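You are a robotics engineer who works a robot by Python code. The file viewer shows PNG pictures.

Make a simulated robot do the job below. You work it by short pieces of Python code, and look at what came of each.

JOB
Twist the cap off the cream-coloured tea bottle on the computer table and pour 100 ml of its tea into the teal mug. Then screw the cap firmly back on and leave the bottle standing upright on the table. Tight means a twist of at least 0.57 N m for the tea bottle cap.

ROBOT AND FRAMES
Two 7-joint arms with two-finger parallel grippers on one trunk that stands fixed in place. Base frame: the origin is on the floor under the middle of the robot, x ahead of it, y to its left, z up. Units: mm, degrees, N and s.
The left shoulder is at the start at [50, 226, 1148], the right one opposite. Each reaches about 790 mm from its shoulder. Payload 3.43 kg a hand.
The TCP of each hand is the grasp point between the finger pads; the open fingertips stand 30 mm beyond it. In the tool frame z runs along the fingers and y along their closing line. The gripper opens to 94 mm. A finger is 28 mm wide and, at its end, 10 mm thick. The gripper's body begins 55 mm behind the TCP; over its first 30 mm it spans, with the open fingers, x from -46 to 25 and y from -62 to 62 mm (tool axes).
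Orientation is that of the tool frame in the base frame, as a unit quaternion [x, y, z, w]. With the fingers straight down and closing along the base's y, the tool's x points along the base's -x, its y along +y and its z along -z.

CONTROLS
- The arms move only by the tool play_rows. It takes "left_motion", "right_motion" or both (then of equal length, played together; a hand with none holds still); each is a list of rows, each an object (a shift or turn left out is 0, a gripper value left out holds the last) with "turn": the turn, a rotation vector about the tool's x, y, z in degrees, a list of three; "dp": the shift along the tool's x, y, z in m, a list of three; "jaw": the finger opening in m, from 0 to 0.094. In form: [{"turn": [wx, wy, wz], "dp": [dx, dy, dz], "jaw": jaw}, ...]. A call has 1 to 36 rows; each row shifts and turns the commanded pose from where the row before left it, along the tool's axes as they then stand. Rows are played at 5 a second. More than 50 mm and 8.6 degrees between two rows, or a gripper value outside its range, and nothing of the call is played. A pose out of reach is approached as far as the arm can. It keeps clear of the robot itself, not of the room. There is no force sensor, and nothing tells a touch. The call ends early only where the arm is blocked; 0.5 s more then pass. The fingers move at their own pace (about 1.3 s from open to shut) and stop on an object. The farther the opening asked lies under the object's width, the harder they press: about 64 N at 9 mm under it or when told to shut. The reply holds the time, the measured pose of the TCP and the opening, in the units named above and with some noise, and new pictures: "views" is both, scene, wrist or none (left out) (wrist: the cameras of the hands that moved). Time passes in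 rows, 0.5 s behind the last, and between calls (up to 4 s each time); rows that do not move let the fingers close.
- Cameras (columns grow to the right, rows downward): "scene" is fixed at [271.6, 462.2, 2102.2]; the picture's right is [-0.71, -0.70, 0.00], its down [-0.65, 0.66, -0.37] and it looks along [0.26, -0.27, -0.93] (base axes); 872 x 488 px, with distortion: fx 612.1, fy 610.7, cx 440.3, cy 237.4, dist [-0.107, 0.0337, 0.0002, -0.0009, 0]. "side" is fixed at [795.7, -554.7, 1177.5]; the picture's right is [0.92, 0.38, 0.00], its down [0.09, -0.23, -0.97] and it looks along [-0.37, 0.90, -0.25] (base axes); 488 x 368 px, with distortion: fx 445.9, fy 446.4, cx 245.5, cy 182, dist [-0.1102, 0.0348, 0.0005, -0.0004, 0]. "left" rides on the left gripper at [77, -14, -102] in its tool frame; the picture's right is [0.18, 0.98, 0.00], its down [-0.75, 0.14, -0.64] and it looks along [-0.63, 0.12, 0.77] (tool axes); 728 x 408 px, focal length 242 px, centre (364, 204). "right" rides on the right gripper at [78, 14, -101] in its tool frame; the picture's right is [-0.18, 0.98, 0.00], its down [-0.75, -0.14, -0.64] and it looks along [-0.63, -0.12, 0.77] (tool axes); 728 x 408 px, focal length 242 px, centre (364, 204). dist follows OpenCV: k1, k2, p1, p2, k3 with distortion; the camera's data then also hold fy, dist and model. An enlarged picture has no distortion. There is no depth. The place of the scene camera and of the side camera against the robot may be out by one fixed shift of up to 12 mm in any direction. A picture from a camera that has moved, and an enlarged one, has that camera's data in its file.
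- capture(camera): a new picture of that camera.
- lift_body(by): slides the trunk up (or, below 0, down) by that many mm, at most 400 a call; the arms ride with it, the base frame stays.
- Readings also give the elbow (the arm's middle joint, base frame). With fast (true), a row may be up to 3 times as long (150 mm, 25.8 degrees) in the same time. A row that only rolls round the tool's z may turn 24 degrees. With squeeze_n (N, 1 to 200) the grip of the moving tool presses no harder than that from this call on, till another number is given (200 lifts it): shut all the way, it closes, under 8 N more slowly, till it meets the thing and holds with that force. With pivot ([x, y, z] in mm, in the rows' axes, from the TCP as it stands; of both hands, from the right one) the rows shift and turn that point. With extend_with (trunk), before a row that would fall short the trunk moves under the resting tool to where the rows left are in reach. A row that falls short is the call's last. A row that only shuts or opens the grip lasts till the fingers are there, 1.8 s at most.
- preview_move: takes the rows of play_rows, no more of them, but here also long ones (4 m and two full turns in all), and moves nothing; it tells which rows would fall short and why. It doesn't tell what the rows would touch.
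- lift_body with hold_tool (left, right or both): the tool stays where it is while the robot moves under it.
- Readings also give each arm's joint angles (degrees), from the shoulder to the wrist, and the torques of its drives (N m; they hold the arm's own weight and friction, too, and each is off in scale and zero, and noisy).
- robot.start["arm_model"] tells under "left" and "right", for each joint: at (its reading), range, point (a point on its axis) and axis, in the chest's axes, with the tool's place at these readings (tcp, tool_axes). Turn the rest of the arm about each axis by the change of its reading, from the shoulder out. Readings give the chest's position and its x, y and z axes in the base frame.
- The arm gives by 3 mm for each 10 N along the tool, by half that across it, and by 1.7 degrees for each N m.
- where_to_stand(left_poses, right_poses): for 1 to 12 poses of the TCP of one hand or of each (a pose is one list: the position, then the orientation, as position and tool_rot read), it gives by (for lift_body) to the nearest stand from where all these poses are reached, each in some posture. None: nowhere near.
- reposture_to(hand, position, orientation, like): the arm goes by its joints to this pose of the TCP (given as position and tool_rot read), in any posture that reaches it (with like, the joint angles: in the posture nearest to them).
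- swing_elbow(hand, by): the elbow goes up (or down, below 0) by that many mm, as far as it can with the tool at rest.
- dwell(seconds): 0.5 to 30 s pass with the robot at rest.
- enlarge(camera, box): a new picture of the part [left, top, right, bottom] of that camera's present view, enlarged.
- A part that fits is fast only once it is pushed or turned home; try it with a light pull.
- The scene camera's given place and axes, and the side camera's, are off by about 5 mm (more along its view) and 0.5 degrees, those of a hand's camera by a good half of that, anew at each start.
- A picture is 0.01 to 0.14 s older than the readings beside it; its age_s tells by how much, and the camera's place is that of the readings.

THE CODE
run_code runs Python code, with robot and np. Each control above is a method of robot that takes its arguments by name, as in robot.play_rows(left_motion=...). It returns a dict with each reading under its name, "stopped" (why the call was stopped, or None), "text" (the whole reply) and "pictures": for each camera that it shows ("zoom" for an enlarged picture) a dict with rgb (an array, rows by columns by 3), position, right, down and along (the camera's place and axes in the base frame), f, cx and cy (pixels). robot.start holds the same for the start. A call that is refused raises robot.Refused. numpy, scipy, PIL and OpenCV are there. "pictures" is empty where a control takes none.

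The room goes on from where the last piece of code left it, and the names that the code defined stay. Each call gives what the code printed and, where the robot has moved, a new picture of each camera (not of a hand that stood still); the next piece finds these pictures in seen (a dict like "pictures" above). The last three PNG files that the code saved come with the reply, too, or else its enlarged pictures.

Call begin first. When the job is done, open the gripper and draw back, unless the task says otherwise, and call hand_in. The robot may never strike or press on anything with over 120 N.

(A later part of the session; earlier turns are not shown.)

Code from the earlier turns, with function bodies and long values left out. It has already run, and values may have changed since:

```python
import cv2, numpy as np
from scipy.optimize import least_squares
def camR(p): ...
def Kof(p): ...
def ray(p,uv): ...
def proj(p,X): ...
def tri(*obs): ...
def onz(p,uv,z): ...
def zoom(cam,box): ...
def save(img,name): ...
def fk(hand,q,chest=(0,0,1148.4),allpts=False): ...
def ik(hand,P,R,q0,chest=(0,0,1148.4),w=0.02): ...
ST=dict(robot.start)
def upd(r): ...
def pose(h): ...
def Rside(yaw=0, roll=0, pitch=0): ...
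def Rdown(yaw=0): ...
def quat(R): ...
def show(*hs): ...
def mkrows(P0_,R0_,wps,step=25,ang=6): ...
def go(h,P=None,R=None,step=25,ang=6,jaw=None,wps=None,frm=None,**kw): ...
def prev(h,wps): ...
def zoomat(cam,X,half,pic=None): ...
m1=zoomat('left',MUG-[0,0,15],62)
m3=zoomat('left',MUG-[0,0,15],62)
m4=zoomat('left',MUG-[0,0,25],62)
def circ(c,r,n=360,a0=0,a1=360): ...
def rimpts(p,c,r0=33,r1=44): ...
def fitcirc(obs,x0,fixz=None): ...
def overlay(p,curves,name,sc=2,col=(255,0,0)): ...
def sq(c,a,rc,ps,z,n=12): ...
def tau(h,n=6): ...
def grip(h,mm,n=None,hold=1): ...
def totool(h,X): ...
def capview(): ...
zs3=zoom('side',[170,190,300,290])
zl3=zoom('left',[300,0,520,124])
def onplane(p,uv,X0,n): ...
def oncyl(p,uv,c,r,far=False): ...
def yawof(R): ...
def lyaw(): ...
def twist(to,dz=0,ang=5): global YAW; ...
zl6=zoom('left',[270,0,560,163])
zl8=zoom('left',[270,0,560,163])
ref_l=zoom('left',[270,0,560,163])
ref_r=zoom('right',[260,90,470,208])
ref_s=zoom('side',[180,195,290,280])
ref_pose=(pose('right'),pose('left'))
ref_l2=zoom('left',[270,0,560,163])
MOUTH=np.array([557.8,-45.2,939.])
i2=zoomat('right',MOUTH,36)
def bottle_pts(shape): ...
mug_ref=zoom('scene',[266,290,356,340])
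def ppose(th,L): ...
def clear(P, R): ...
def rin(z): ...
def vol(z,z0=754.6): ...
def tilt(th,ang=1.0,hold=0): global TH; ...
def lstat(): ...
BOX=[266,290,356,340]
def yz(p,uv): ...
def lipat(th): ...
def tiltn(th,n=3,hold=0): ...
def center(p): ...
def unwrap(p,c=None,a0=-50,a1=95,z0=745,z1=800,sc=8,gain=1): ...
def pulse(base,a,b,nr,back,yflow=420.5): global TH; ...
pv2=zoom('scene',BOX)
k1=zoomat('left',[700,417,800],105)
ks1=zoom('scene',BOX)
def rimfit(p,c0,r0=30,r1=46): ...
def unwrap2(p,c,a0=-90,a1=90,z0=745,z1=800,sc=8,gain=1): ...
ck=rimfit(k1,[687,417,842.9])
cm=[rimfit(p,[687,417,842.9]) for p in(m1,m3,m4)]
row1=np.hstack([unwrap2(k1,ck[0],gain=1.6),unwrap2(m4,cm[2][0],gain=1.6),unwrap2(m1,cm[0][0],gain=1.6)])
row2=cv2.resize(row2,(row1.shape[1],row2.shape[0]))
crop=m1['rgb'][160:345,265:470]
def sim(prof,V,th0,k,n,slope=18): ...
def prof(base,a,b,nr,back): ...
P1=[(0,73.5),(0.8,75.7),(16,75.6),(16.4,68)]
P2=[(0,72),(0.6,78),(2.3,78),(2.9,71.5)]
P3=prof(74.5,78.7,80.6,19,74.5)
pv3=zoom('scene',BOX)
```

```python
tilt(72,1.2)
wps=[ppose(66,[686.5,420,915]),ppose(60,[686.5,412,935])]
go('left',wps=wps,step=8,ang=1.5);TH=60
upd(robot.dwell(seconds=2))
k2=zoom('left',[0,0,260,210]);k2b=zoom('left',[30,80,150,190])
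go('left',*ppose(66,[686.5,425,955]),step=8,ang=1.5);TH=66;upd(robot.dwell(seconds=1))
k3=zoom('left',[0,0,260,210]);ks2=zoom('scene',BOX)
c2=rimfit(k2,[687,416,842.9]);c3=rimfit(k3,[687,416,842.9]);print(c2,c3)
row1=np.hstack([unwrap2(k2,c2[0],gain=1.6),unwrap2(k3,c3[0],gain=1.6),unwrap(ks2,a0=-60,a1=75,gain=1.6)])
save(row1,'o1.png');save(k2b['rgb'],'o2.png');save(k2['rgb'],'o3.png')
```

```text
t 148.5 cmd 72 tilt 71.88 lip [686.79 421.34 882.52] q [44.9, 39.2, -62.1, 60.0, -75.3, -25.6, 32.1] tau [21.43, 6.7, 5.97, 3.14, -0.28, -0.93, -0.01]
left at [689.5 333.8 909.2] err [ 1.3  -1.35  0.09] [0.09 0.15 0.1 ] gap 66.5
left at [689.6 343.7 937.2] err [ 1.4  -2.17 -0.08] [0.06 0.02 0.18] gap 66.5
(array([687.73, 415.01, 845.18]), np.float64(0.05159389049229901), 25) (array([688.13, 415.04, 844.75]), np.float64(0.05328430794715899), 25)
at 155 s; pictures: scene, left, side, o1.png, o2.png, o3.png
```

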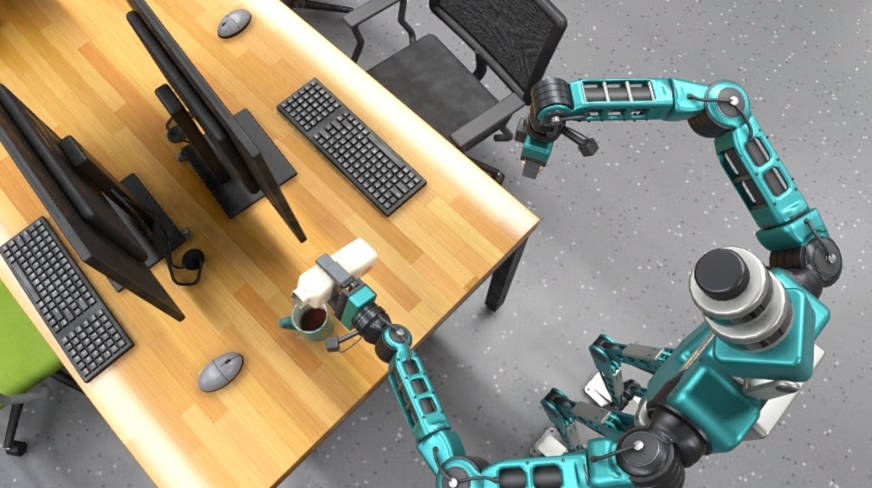

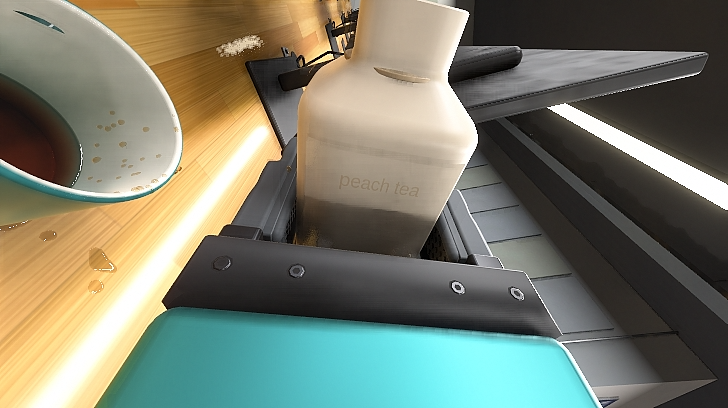

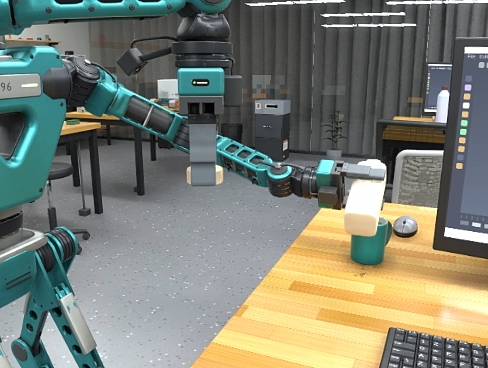

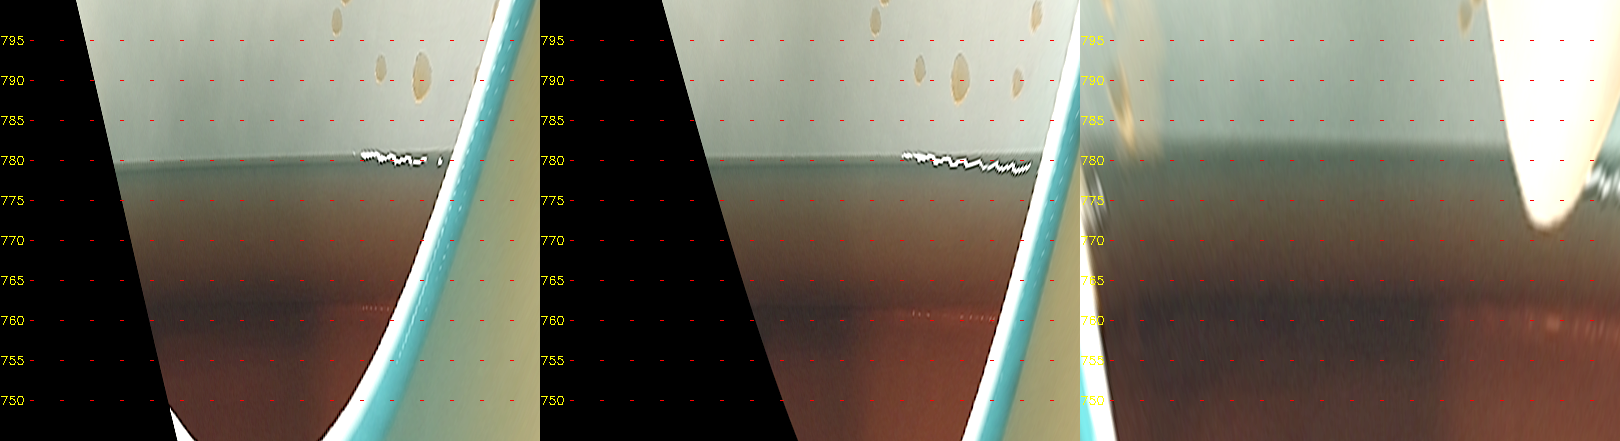

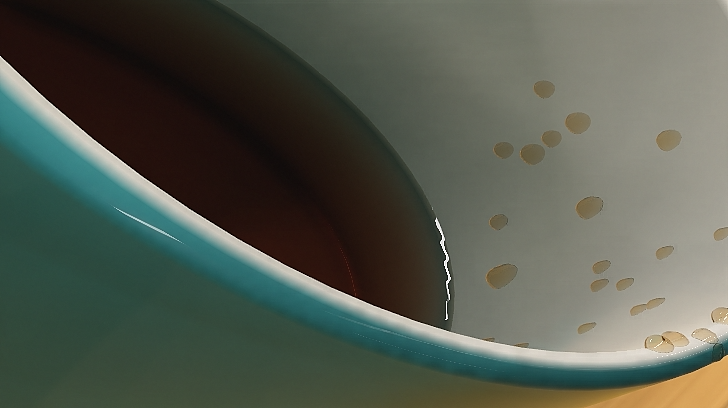

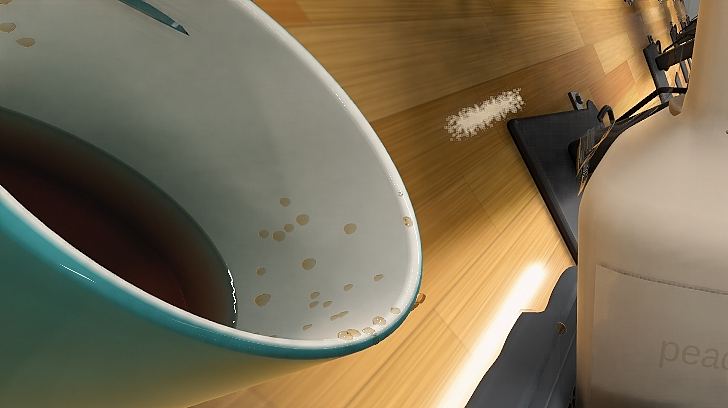

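```python
path=[(55,[687,410,955]),(40,[687,388,962]),(20,[687,345,980]),(0,[687,310,995])]
print([clear(*ppose(*p)) for p in path])
go('left',wps=[ppose(*p) for p in path],step=10,ang=3);TH=0
go('left',wps=[([590,20,905],Rside()),([560,-45,880],Rside())],step=18)
go('left',[560,-45,864],step=4);go('left',[560,-45,860],step=2);print(tau('left',2));show()
lz=zoom('left',[270,0,560,163]);save(np.vstack([ref_l2['rgb'],lz['rgb']]),'o1.png')
ks3=zoom('scene',[266,280,376,345]);save(ks3['rgb'],'o2.png')
```

```text
[(np.float64(37.8), np.float64(82.3)), (np.float64(33.3), np.float64(55.2)), (np.float64(48.3), np.float64(45.0)), (np.float64(47.9), np.float64(54.5))]
left at [688.4 291.6 914.9] err [-0.3 -2.4 -0.6] [-0.16  0.16  0.32] gap 66.5
left at [561.2 -46.1 879.8] err [ 1.2 -1.1 -0.2] [-0.16  0.16  0.32] gap 66.5
left at [561.6 -46.9 862.3] err [ 1.6 -1.9 -1.7] [-0.16  0.16  0.16] gap 66.5
left at [559.9 -46.7 858.9] err [-0.1 -1.7 -1.1] [-0.41  0.16  0.08] gap 66.5
(array([17.38, -5.7 ,  4.65,  3.33, -1.27, -0.31, -0.13]), array([0.12, 0.23, 0.06, 0.09, 0.01, 0.02, 0.  ]))
left [560.  -46.6 858.9] x [0.003, 0.006, 1.0] z [1.0, 0.003, -0.003] gap 66.5 
   q [48.3, 2.6, -90.3, 71.4, -43.5, -74.7, -75.1] tau [17.27, -5.92, 4.59, 3.24, -1.28, -0.33, -0.13] elbow [277.0, 217.9, 944.2]
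right [ 539.5  -87.8 1070. ] x [-0.904, -0.427, 0.002] z [-0.002, -0.002, -1.0] gap 41.8 
   q [108.1, 17.0, -98.8, 66.9, -73.0, 93.8, -156.2] tau [15.19, 0.19, 5.68, -2.22, -0.07, -0.01, -0.21] elbow [333.3, -295.2, 1237.4]
t 167.4 chest [-0.5, -0.3, 1146.8]
at 167 s; pictures: scene, left, side, o1.png, o2.png
```

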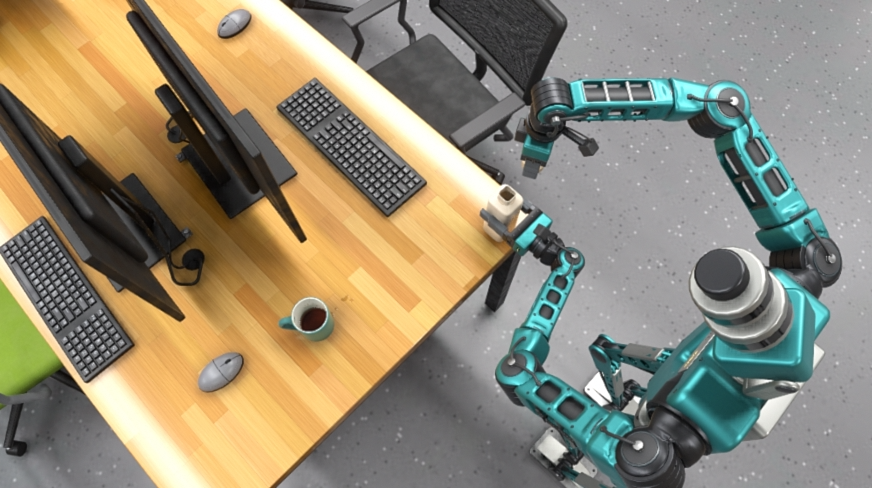

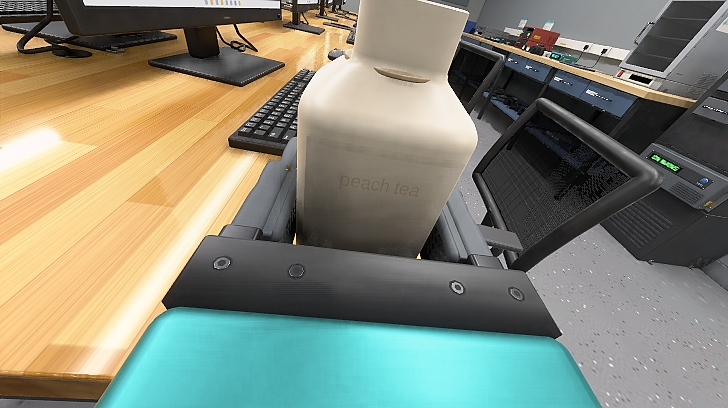

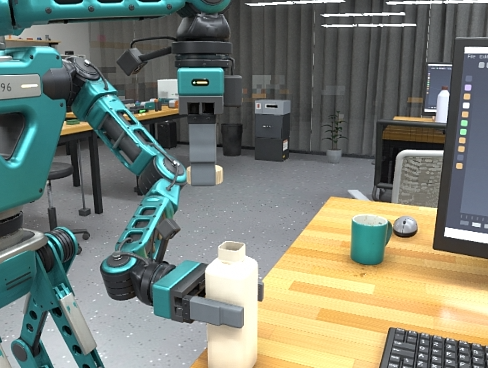

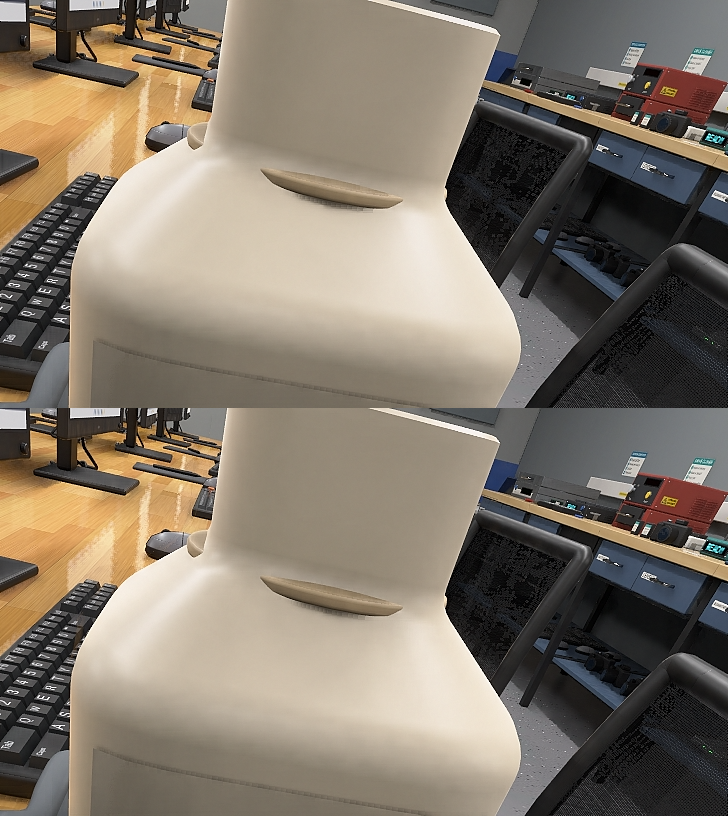

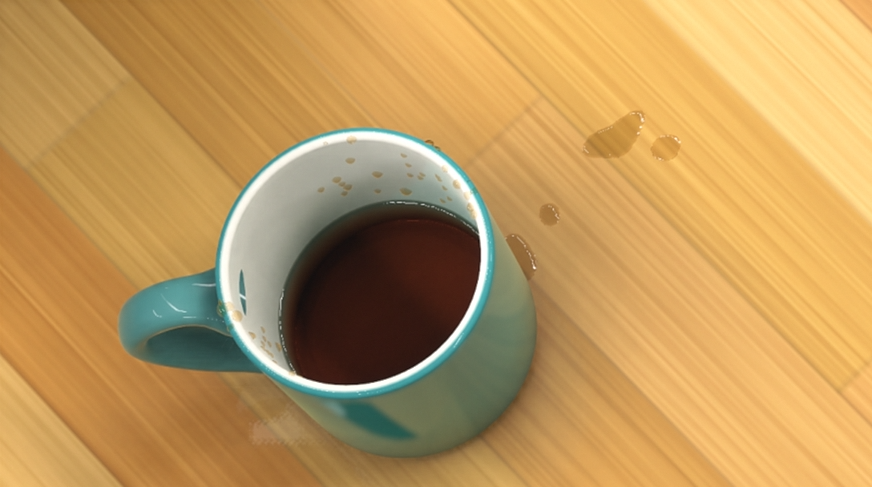

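```python
go('left',[560,-44.3,859.3],step=2)
go('right',[560,-20,1035]);upd(robot.dwell(seconds=2));j2=zoomat('right',MOUTH,36)
go('right',[582,-30,1010]);upd(robot.dwell(seconds=0.5));j1=zoomat('right',MOUTH,36)
def br(p): return (255*np.clip(p['rgb']/255*1.3,0,1)**0.6).astype(np.uint8)
save(np.vstack([br(i2),br(j2),br(j1)]),'o1.png')
```

```text
left at [560.4 -46.3 858.8] err [ 0.4 -2.  -0.5] [-0.32  0.32  0.16] gap 66.5
right at [ 561.1  -16.9 1035.7] err [1.1 3.1 0.7] [-0.14  0.09  0.29] gap 41.8
right at [ 581.4  -27.9 1010.5] err [-0.6  2.1  0.5] [0.   0.   0.29] gap 41.8
at 172 s; pictures: scene, right, left, side, o1.png
```

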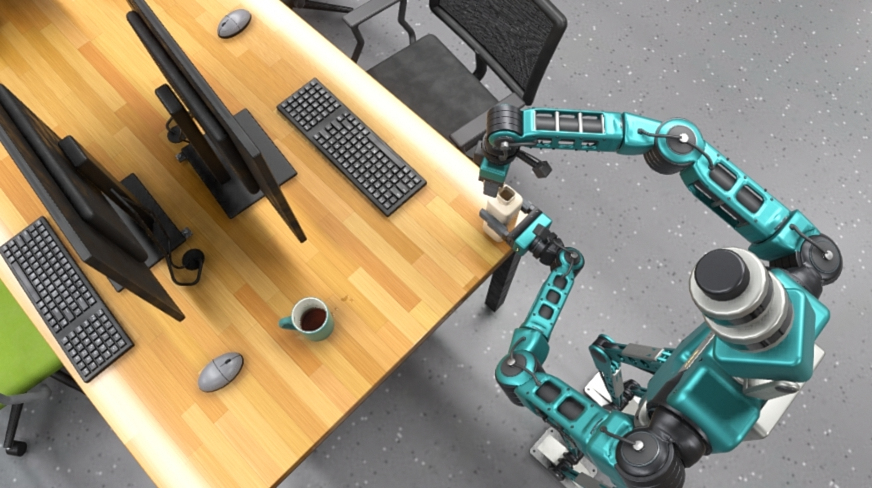

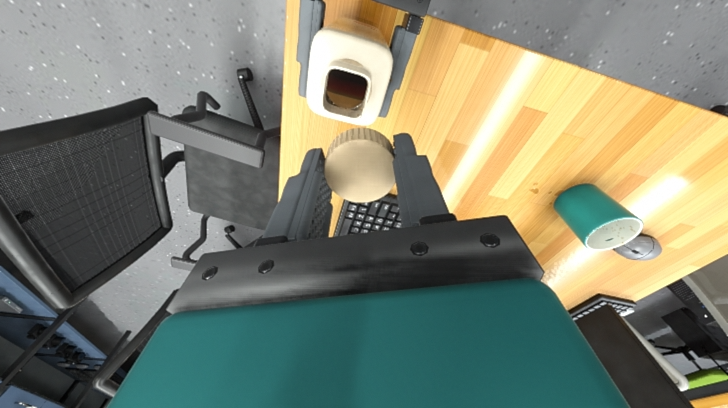

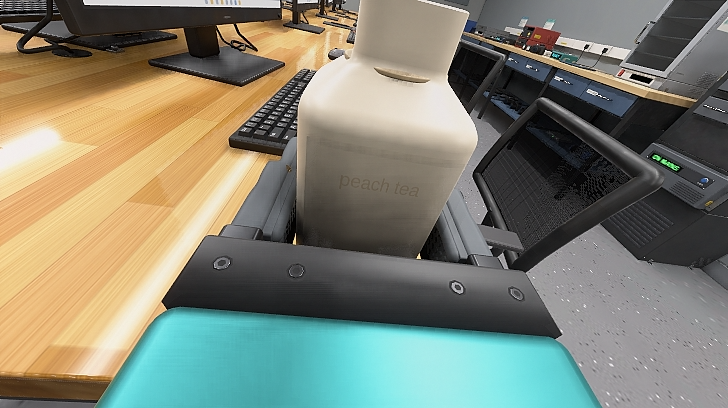

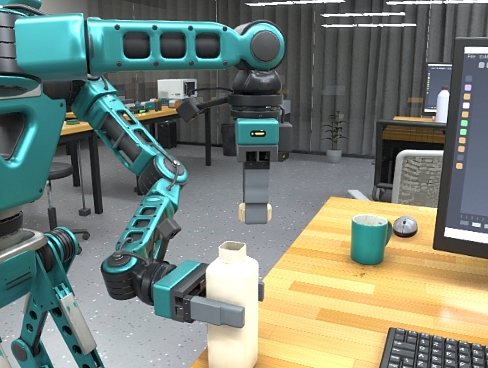

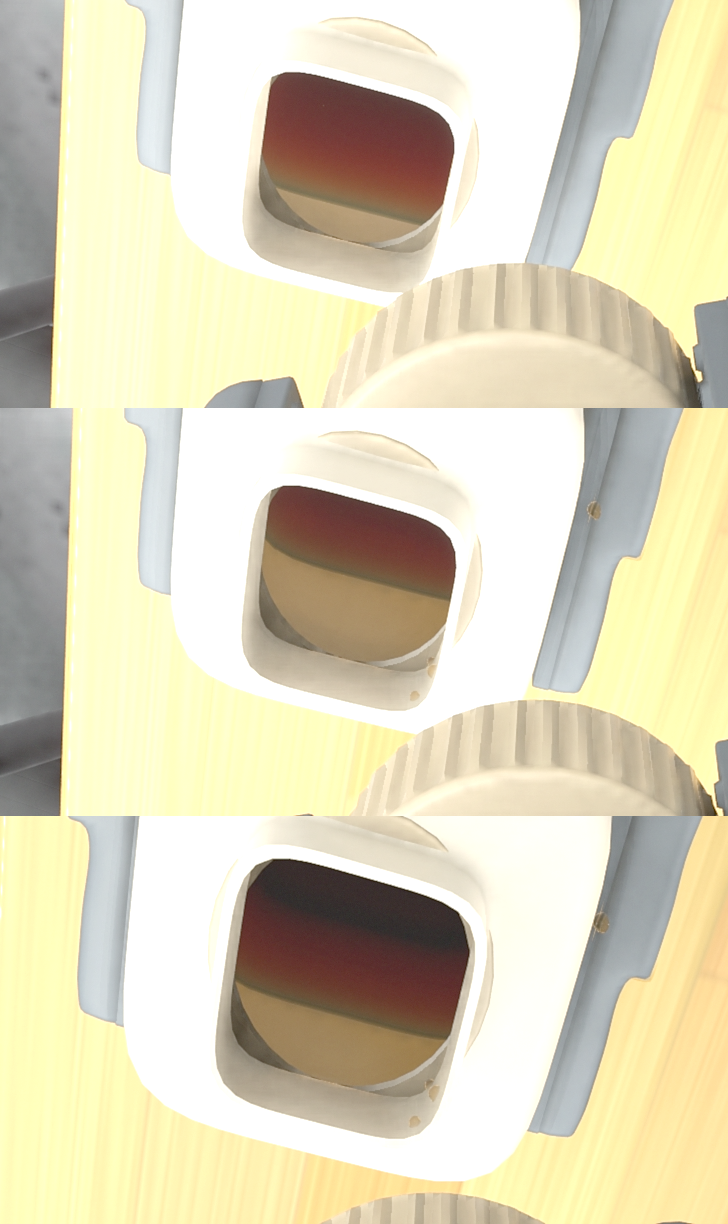

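```python
for p,uv,rim in[(i2,(360,211),(345,277)),(j2,(360,579-408),(345,697-408)),(j1,(345,1017-816),(325,1123-816))]:
    X=onz(p,rim,937);Y=onplane(p,uv,[X[0]+13.8,0,0],[1,0,0]);print(X,Y)
go('right',[558.5,-44.6,1020]);upd(robot.dwell(seconds=0.5))
go('right',[558.5,-45.2,980],step=6);upd(robot.dwell(seconds=0.5));show()
print('ref',ref_pose[0][0],ref_pose[1][0])
a=zoom('left',[270,0,560,163]);b=zoom('right',[260,90,470,208]);c=zoom('side',[180,195,290,280])
save(np.vstack([np.hstack([ref_l['rgb'],a['rgb']]),np.hstack([ref_r['rgb'],b['rgb']])]),'o1.png');save(np.hstack([ref_s['rgb'],c['rgb']]),'o2.png')
```

```text
[570.37 -46.21 937.  ] [584.17 -47.62 875.36]
[571.72 -45.93 937.  ] [585.52 -51.1  847.02]
[571.94 -47.38 937.  ] [585.74 -47.48 845.74]
right at [ 557.9  -43.5 1018.9] err [-0.6  1.1 -1.1] [-0.11 -0.02  0.29] gap 41.8
right at [557.2 -45.6 980.4] err [-1.3 -0.4  0.4] [-0.11 -0.02  0.29] gap 41.8
left [560.3 -46.3 860.5] x [0.006, 0.006, 1.0] z [1.0, 0.006, -0.006] gap 66.5 
   q [48.3, 2.7, -90.2, 71.4, -43.3, -74.5, -75.1] tau [16.06, -5.53, 4.42, 2.98, -1.0, -0.21, -0.13] elbow [277.8, 221.0, 949.5]
right [557.1 -45.7 980.8] x [-0.904, -0.427, 0.0] z [0.0, -0.002, -1.0] gap 41.8 
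   q [98.4, 9.0, -101.1, 59.3, -78.0, 86.0, -156.2] tau [16.64, 0.48, 5.65, -1.78, -0.06, -0.03, -0.18] elbow [348.2, -255.3, 1191.2]
t 175.8 chest [-0.7, -0.3, 1146.8]
ref [557.7 -44.5 980.8] [559.4 -44.9 859.7]
at 176 s; pictures: scene, right, side, o1.png, o2.png
```

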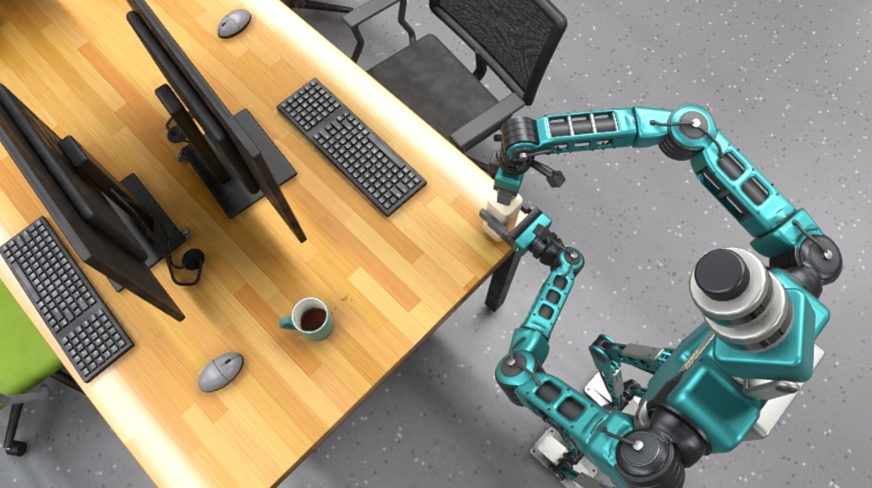

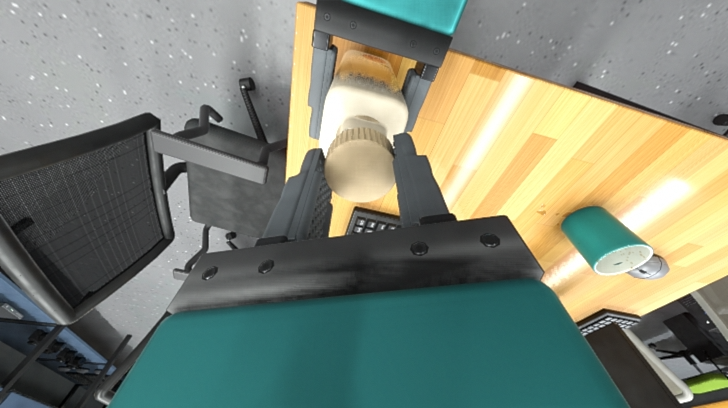

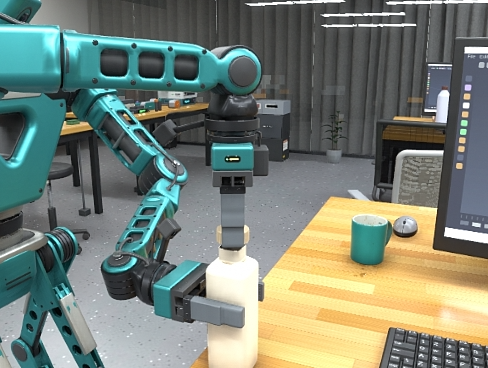

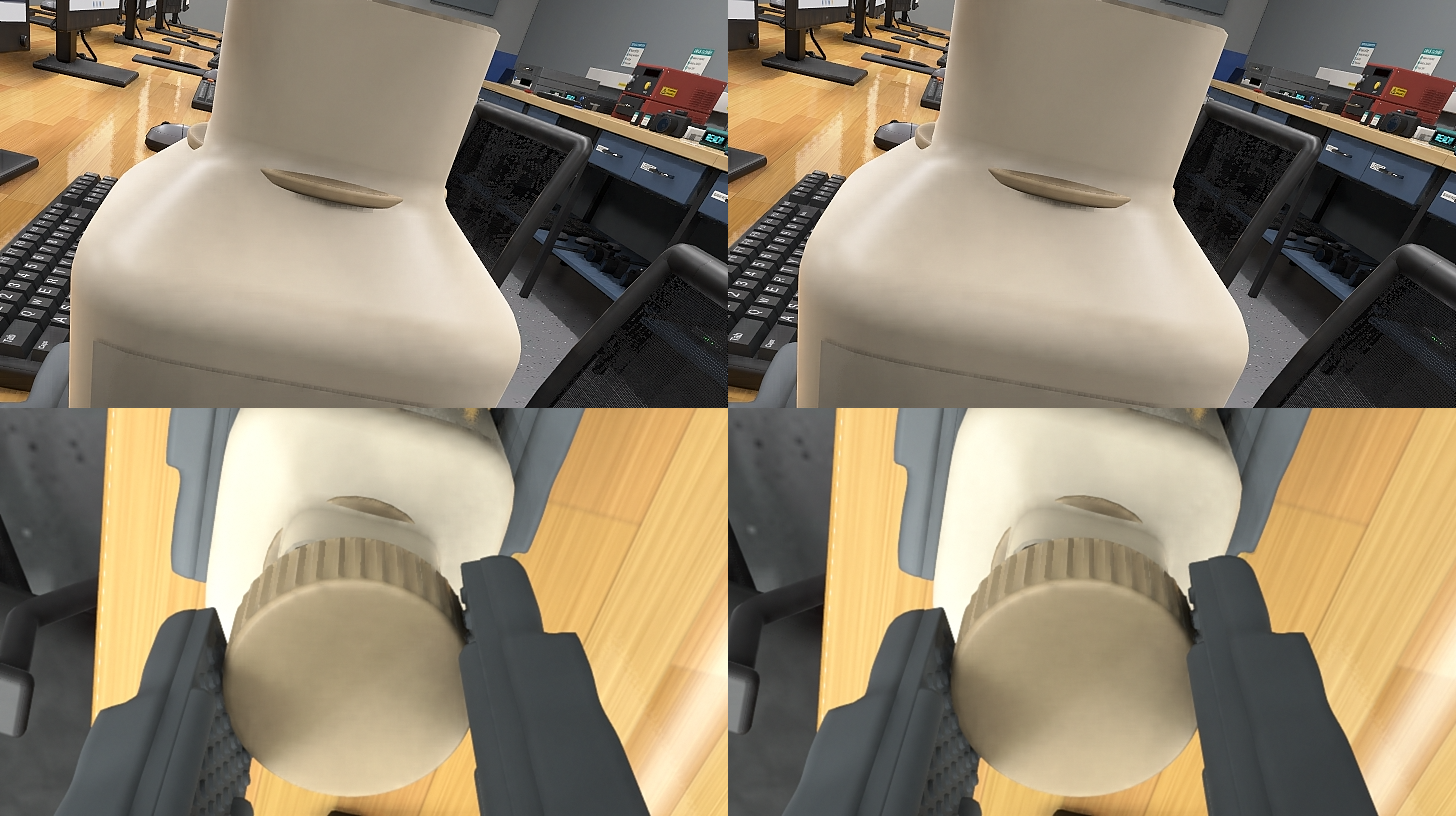

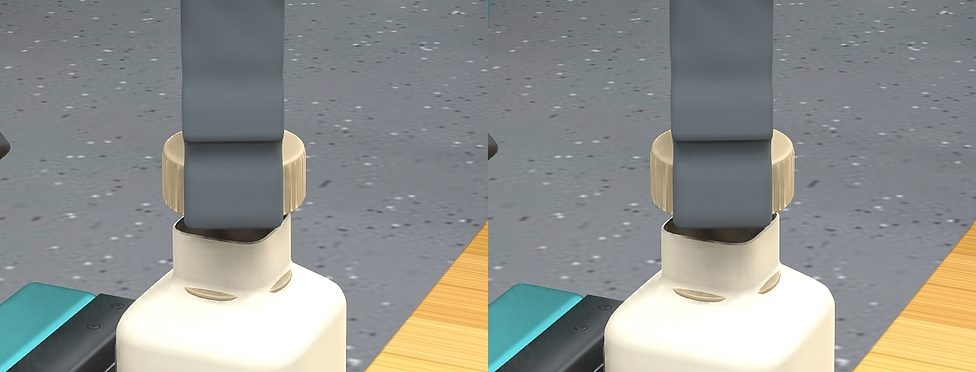

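```python
go('right',[558.5,-45.2,968],step=3);a=zoom('left',[270,0,560,163])
YAW=25
twist(25,dz=-4);b=zoom('left',[270,0,560,163])
twist(25,dz=-2);c=zoom('left',[270,0,560,163])
save(np.vstack([np.hstack([a['rgb'],b['rgb']]),np.hstack([c['rgb'],zl8['rgb']])]),'o1.png')
```

```text
right at [557.5 -45.3 967.5] err [-1.  -0.1 -0.5] [-0.09 -0.14  0.29] gap 41.8
yaw 25 lag 0.1 p [559.2 -45.6 963.7] cz 964.0 q7 -156.2 tau [15.97, -0.6, 5.72, -1.98, 0.0, -0.15, -0.2] gap 41.8 | L yaw 0.2 [560.4, -46.0, 860.4] [-0.95, -0.19, -0.1] 66.3
yaw 25 lag 0.2 p [558.4 -44.8 961.4] cz 962.0 q7 -156.3 tau [15.55, -1.45, 6.05, -1.99, 0.03, -0.51, -0.24] gap 41.8 | L yaw 0.3 [561.3, -45.0, 860.5] [-1.17, 0.09, -0.17] 66.8
at 178 s; pictures: scene, right, left, side, o1.png
```

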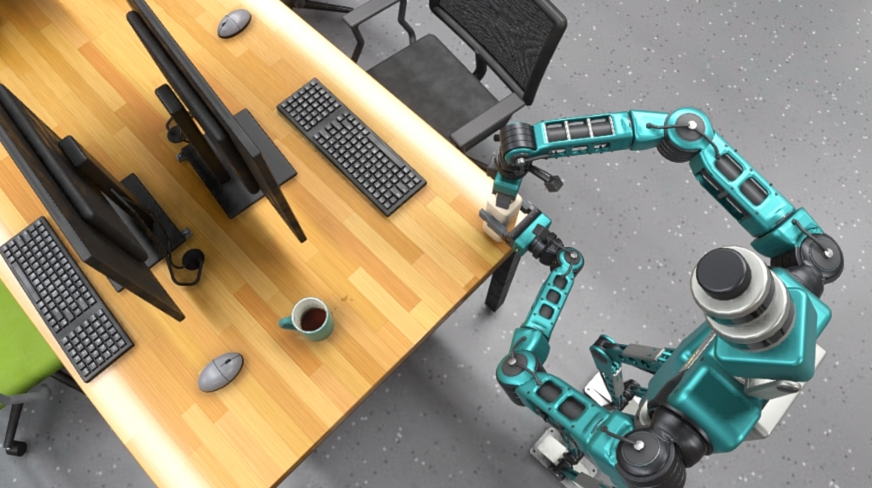

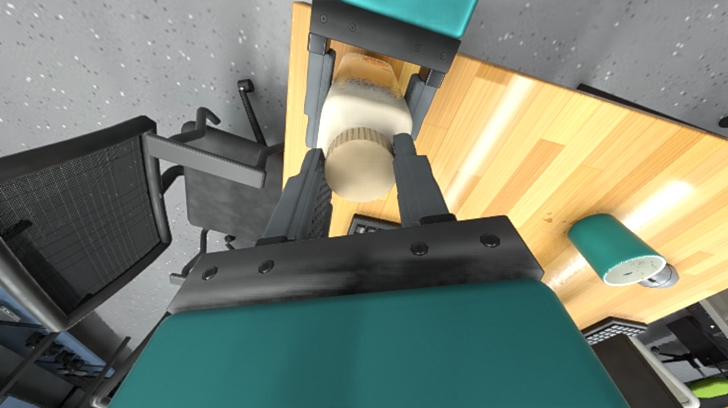

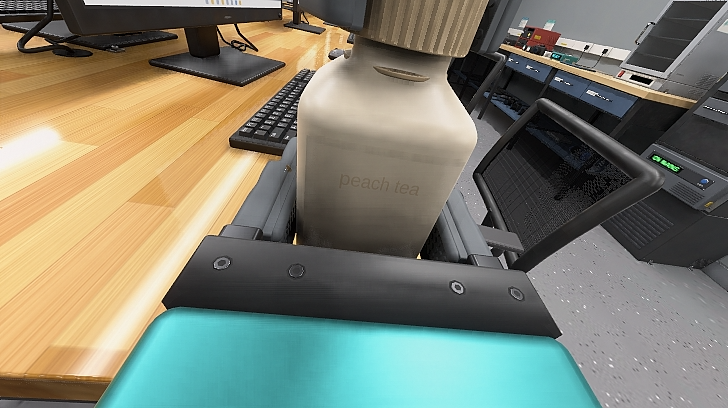

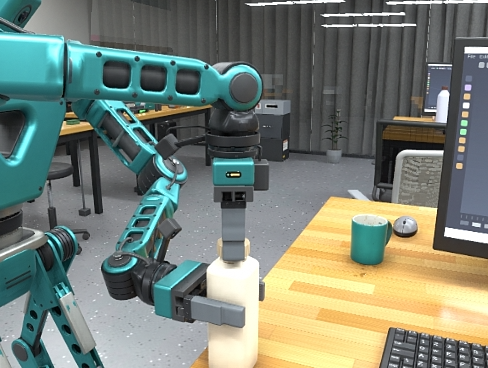

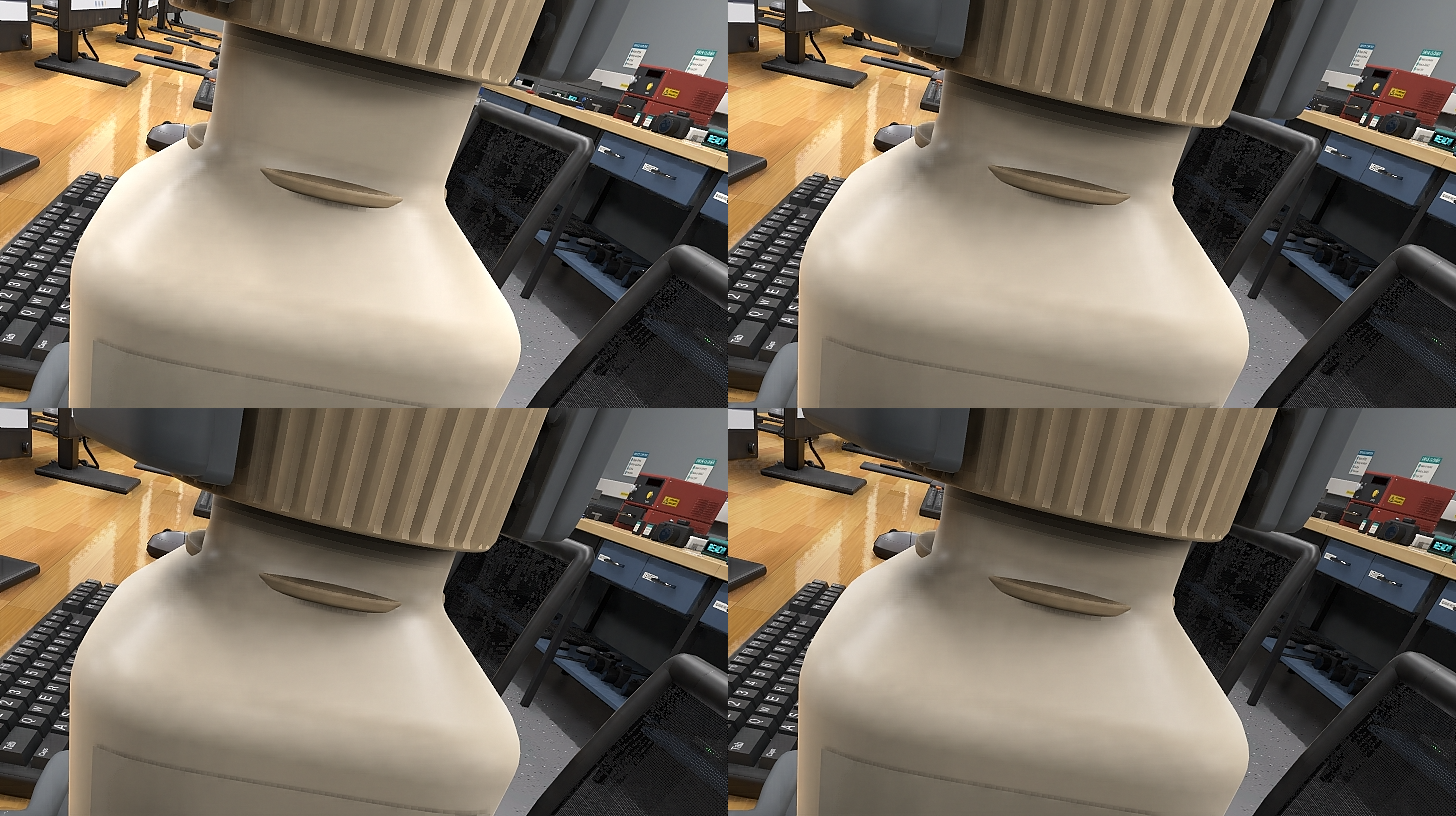

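```python
for y in(0,-45,-90,-135,-180):
    twist(y,dz=(y-YAW)*3.2/360,ang=6)
a=zoom('left',[270,0,560,163])
for y in(-210,-230):
    twist(y,dz=(y-YAW)*3.2/360,ang=5)
save(np.hstack([a['rgb'],zl6['rgb']]),'o1.png')
```

```text
yaw 0 lag 0.3 p [557.9 -45.3 961.1] cz 961.8 q7 -131.3 tau [17.55, -0.37, 6.02, -1.8, 0.06, -0.17, -0.12] gap 41.8 | L yaw 0.2 [561.0, -45.5, 860.5] [-0.95, -0.02, -0.13] 66.8
yaw -45 lag -0.2 p [557.4 -45.6 960.6] cz 961.4 q7 -86.3 tau [16.33, -0.27, 5.24, -2.32, -0.04, -0.05, -0.19] gap 41.8 | L yaw 0.2 [561.0, -46.0, 858.8] [-1.17, -0.28, -0.09] 66.8
yaw -90 lag 0.2 p [557.7 -45.4 960.1] cz 961.0 q7 -42.1 tau [17.84, 0.35, 5.69, -2.88, -0.2, -0.05, -0.11] gap 41.8 | L yaw 0.0 [560.8, -45.7, 858.8] [-0.82, -0.39, -0.06] 66.8
yaw -135 lag 0.3 p [557.5 -44.4 960.5] cz 960.6 q7 2.0 tau [18.77, 0.76, 6.01, -3.93, -0.16, 0.08, -0.14] gap 41.8 | L yaw -0.2 [560.6, -45.6, 859.1] [-0.36, -0.21, -0.07] 66.8
yaw -180 lag 0.5 p [559.1 -45.9 959.3] cz 960.2 q7 46.1 tau [19.37, 0.29, 5.93, -3.49, -0.1, -0.16, -0.12] gap 41.8 | L yaw -0.1 [561.2, -46.1, 859.9] [-0.56, -0.14, -0.13] 66.8
yaw -210 lag 0.1 p [558.6 -46.2 958.9] cz 959.9 q7 75.4 tau [18.94, 0.3, 6.15, -4.3, 0.0, 0.03, -0.1] gap 41.8 | L yaw -0.2 [560.9, -46.2, 859.8] [-0.61, -0.2, -0.12] 66.8
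yaw -230 lag 0.9 p [557.9 -45.1 959.5] cz 959.7 q7 94.5 tau [19.26, -0.15, 6.45, -3.94, 0.49, -0.2, 0.4] gap 41.8 | L yaw -0.9 [560.8, -46.0, 860.0] [-0.43, -0.12, -0.2] 66.8
at 190 s; pictures: scene, right, left, side, o1.png
```

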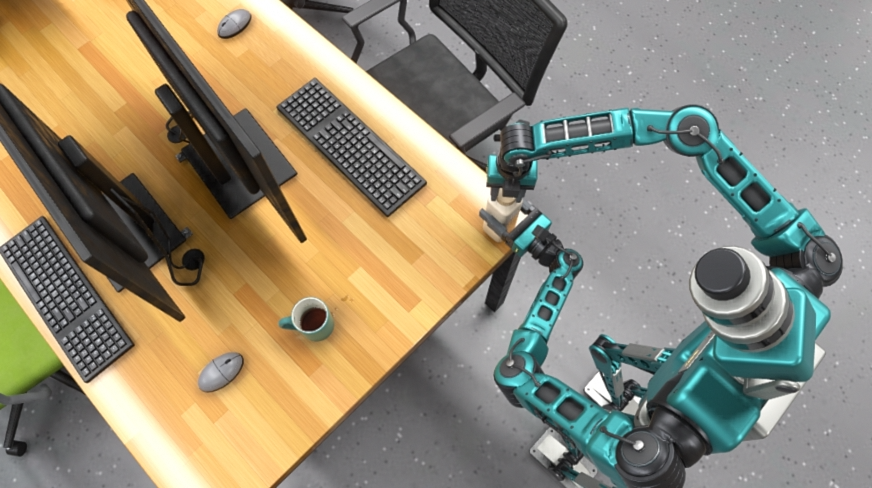

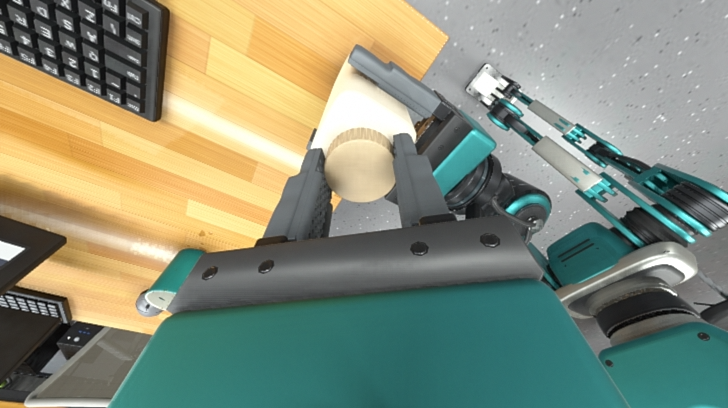

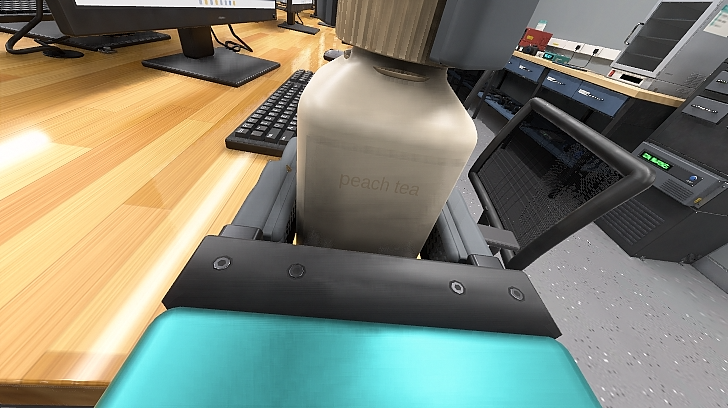

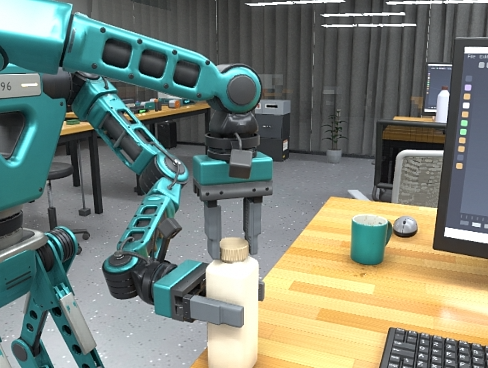

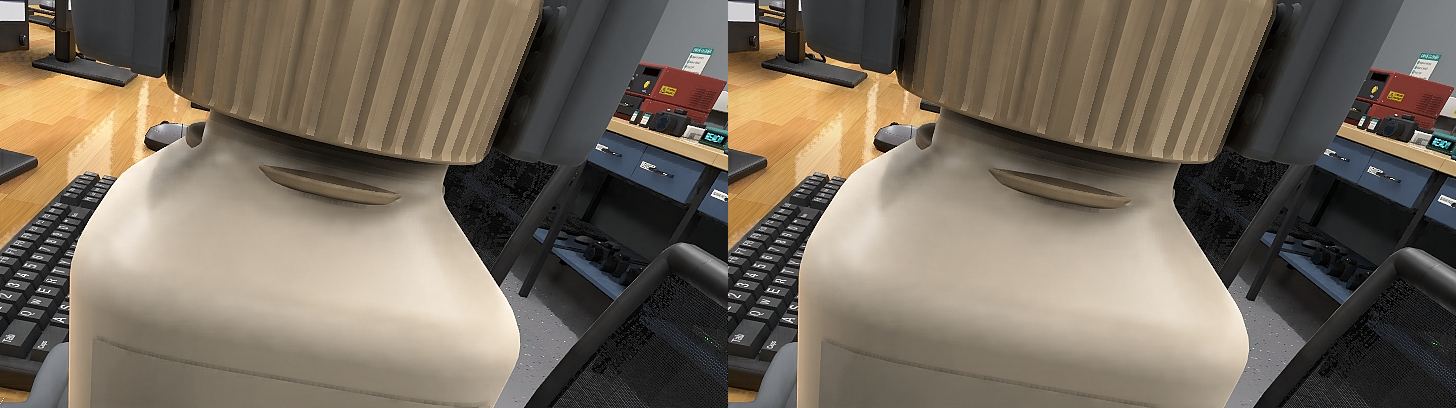

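```python
for i in range(10):
    twist(YAW-2,ang=2)
    if ST['right_joint torques'][6]+0.2>1.0: break
print(tau('right',3));show()
a=zoom('left',[270,0,560,163]);b=zoom('right',[260,110,470,228])
```

```text
yaw -232 lag 1.3 p [558.  -45.3 959.4] cz 959.7 q7 96.1 tau [18.71, 0.35, 6.08, -4.95, 0.46, -0.11, 0.45] gap 41.8 | L yaw -1.0 [560.9, -46.3, 860.0] [-0.31, -0.22, -0.27] 66.8
yaw -234 lag 1.5 p [557.8 -45.2 959.8] cz 959.7 q7 98.0 tau [19.36, 0.0, 6.65, -4.3, 0.66, -0.17, 0.52] gap 41.8 | L yaw -1.0 [560.8, -46.3, 860.4] [-0.14, -0.18, -0.27] 66.8
yaw -236 lag 1.3 p [557.5 -45.8 960.2] cz 959.7 q7 99.9 tau [19.31, 0.65, 6.9, -4.36, 0.63, -0.2, 0.56] gap 41.8 | L yaw -1.4 [560.2, -45.5, 860.4] [-0.1, -0.24, -0.28] 66.8
yaw -238 lag 1.6 p [557.2 -45.3 959.8] cz 959.7 q7 101.4 tau [19.43, 0.81, 6.23, -4.5, 0.46, -0.21, 0.68] gap 41.8 | L yaw -1.7 [560.3, -45.7, 859.9] [-0.37, -0.43, -0.19] 66.8
yaw -240 lag 1.7 p [557.2 -45.6 959.6] cz 959.7 q7 103.3 tau [19.35, 0.46, 6.18, -4.88, 0.54, -0.16, 0.77] gap 41.8 | L yaw -1.5 [560.7, -46.5, 860.7] [-0.38, -0.49, -0.19] 66.8
yaw -242 lag 1.9 p [557.2 -45.6 959.5] cz 959.7 q7 105.0 tau [19.19, 1.05, 5.68, -4.93, 0.45, -0.22, 0.79] gap 41.8 | L yaw -1.8 [560.7, -46.5, 860.5] [-0.3, -0.63, -0.22] 66.8
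yaw -244 lag 2.0 p [559.3 -44.4 959.4] cz 959.7 q7 106.6 tau [18.5, 1.0, 5.75, -5.44, 0.49, -0.22, 0.89] gap 41.8 | L yaw -1.8 [561.1, -46.0, 860.5] [-0.41, -0.62, -0.2] 66.8
(array([18.74,  1.61,  5.99, -5.14,  0.33, -0.25,  0.84]), array([0.06, 0.24, 0.05, 0.14, 0.03, 0.01, 0.02]))
left [561.  -46.3 860.5] x [0.001, 0.004, 1.0] z [1.0, -0.03, -0.001] gap 66.8 
   q [48.5, 3.9, -90.8, 72.3, -43.9, -72.9, -74.3] tau [14.47, -5.24, 4.25, 1.99, -0.4, -0.75, -0.23] elbow [277.0, 227.3, 945.5]
right [559.1 -44.7 959.5] x [0.468, -0.884, 0.003] z [-0.003, -0.005, -1.0] gap 41.8 
   q [106.6, 4.5, -123.5, 59.1, -58.0, 73.3, 106.8] tau [18.79, 1.29, 5.93, -5.33, 0.29, -0.26, 0.87] elbow [344.3, -232.3, 1225.1]
t 195.0 chest [0.5, -0.0, 1148.3]
at 195 s; pictures: scene, right, left, side, 287_zoom.png, 288_zoom.png
```

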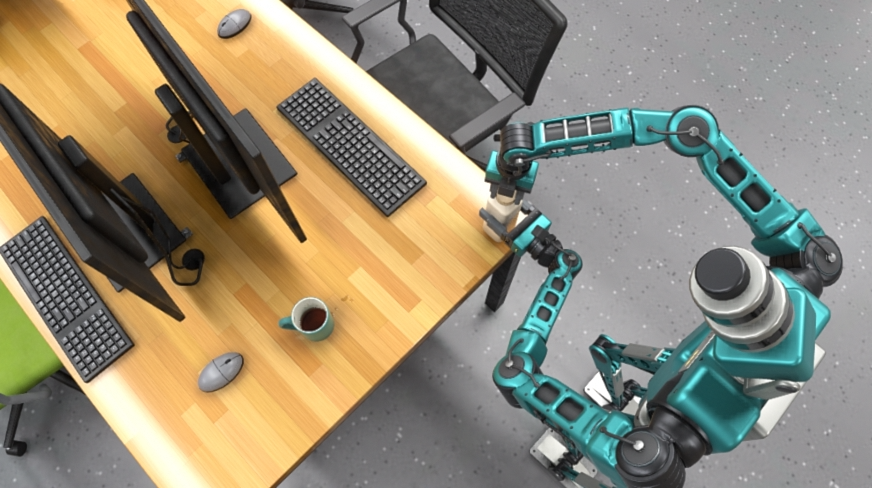

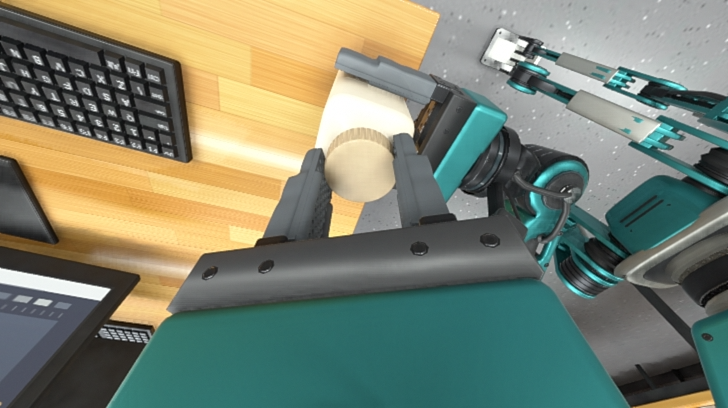

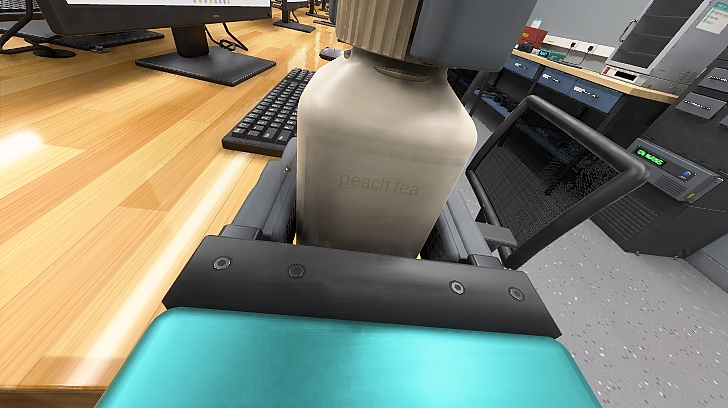

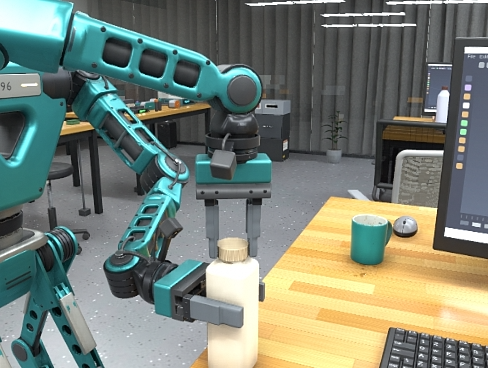

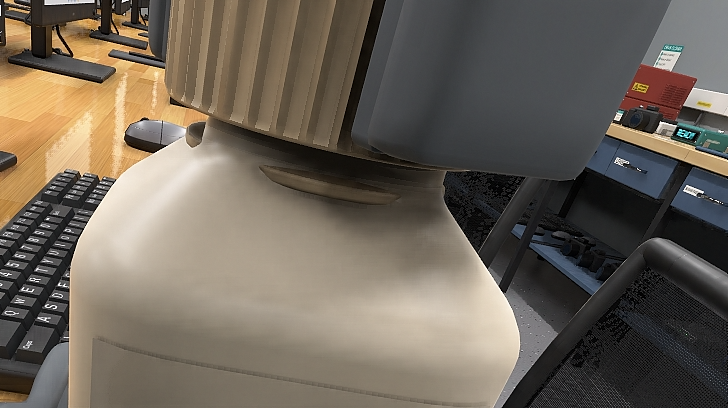

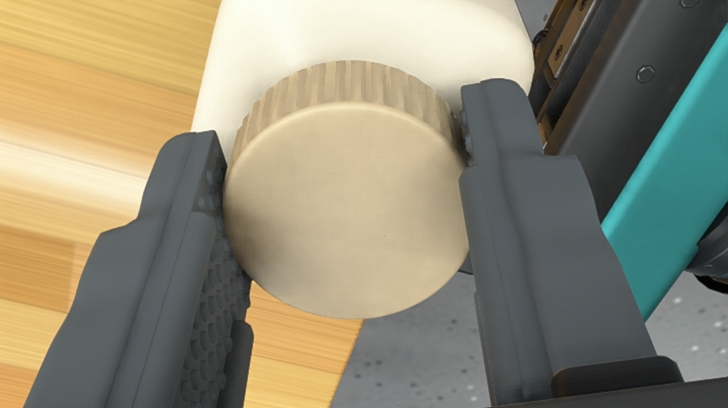

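```python
grip('right',70,hold=2)
go('right',[558.5,-45.2,1030],step=10)
a=zoom('left',[300,0,520,124]);b=zoom('side',[170,190,300,290])
go('right',wps=[([530,-70,1070],Rdown(-200)),([490,-100,1090],Rdown(-120)),([467,-130,1090],Rdown(-40))],ang=8)
show()
save(np.vstack([zl3['rgb'],a['rgb']]),'o1.png');save(np.hstack([zs3['rgb'],b['rgb']]),'o2.png')
```

```text
right gap 69.8 [558.0, -46.2, 960.7]
right at [ 557.8  -44.6 1031.6] err [-0.7  0.6  1.6] [ 0.23 -0.28 -0.17] gap 69.8
right at [ 466.7 -130.2 1092.4] err [-0.3 -0.2  2.4] [ 0.21 -0.44  0.23] gap 69.8
left [559.9 -46.5 859. ] x [-0.0, 0.001, 1.0] z [1.0, 0.001, -0.0] gap 66.8 
   q [48.2, 2.7, -90.5, 71.1, -43.8, -74.4, -74.8] tau [16.22, -5.9, 4.49, 2.86, -1.03, -0.25, -0.07] elbow [278.3, 222.9, 944.8]
right [ 466.7 -130.2 1092.4] x [-0.769, 0.64, -0.004] z [0.008, 0.004, -1.0] gap 69.8 
   q [112.1, 32.3, -95.9, 91.4, -71.5, 95.3, -81.1] tau [12.48, -0.8, 6.5, -2.25, -0.08, 0.02, -0.19] elbow [302.5, -370.3, 1248.7]
t 203.8 chest [0.2, -0.0, 1148.3]
at 204 s; pictures: scene, right, left, side, o1.png, o2.png
```

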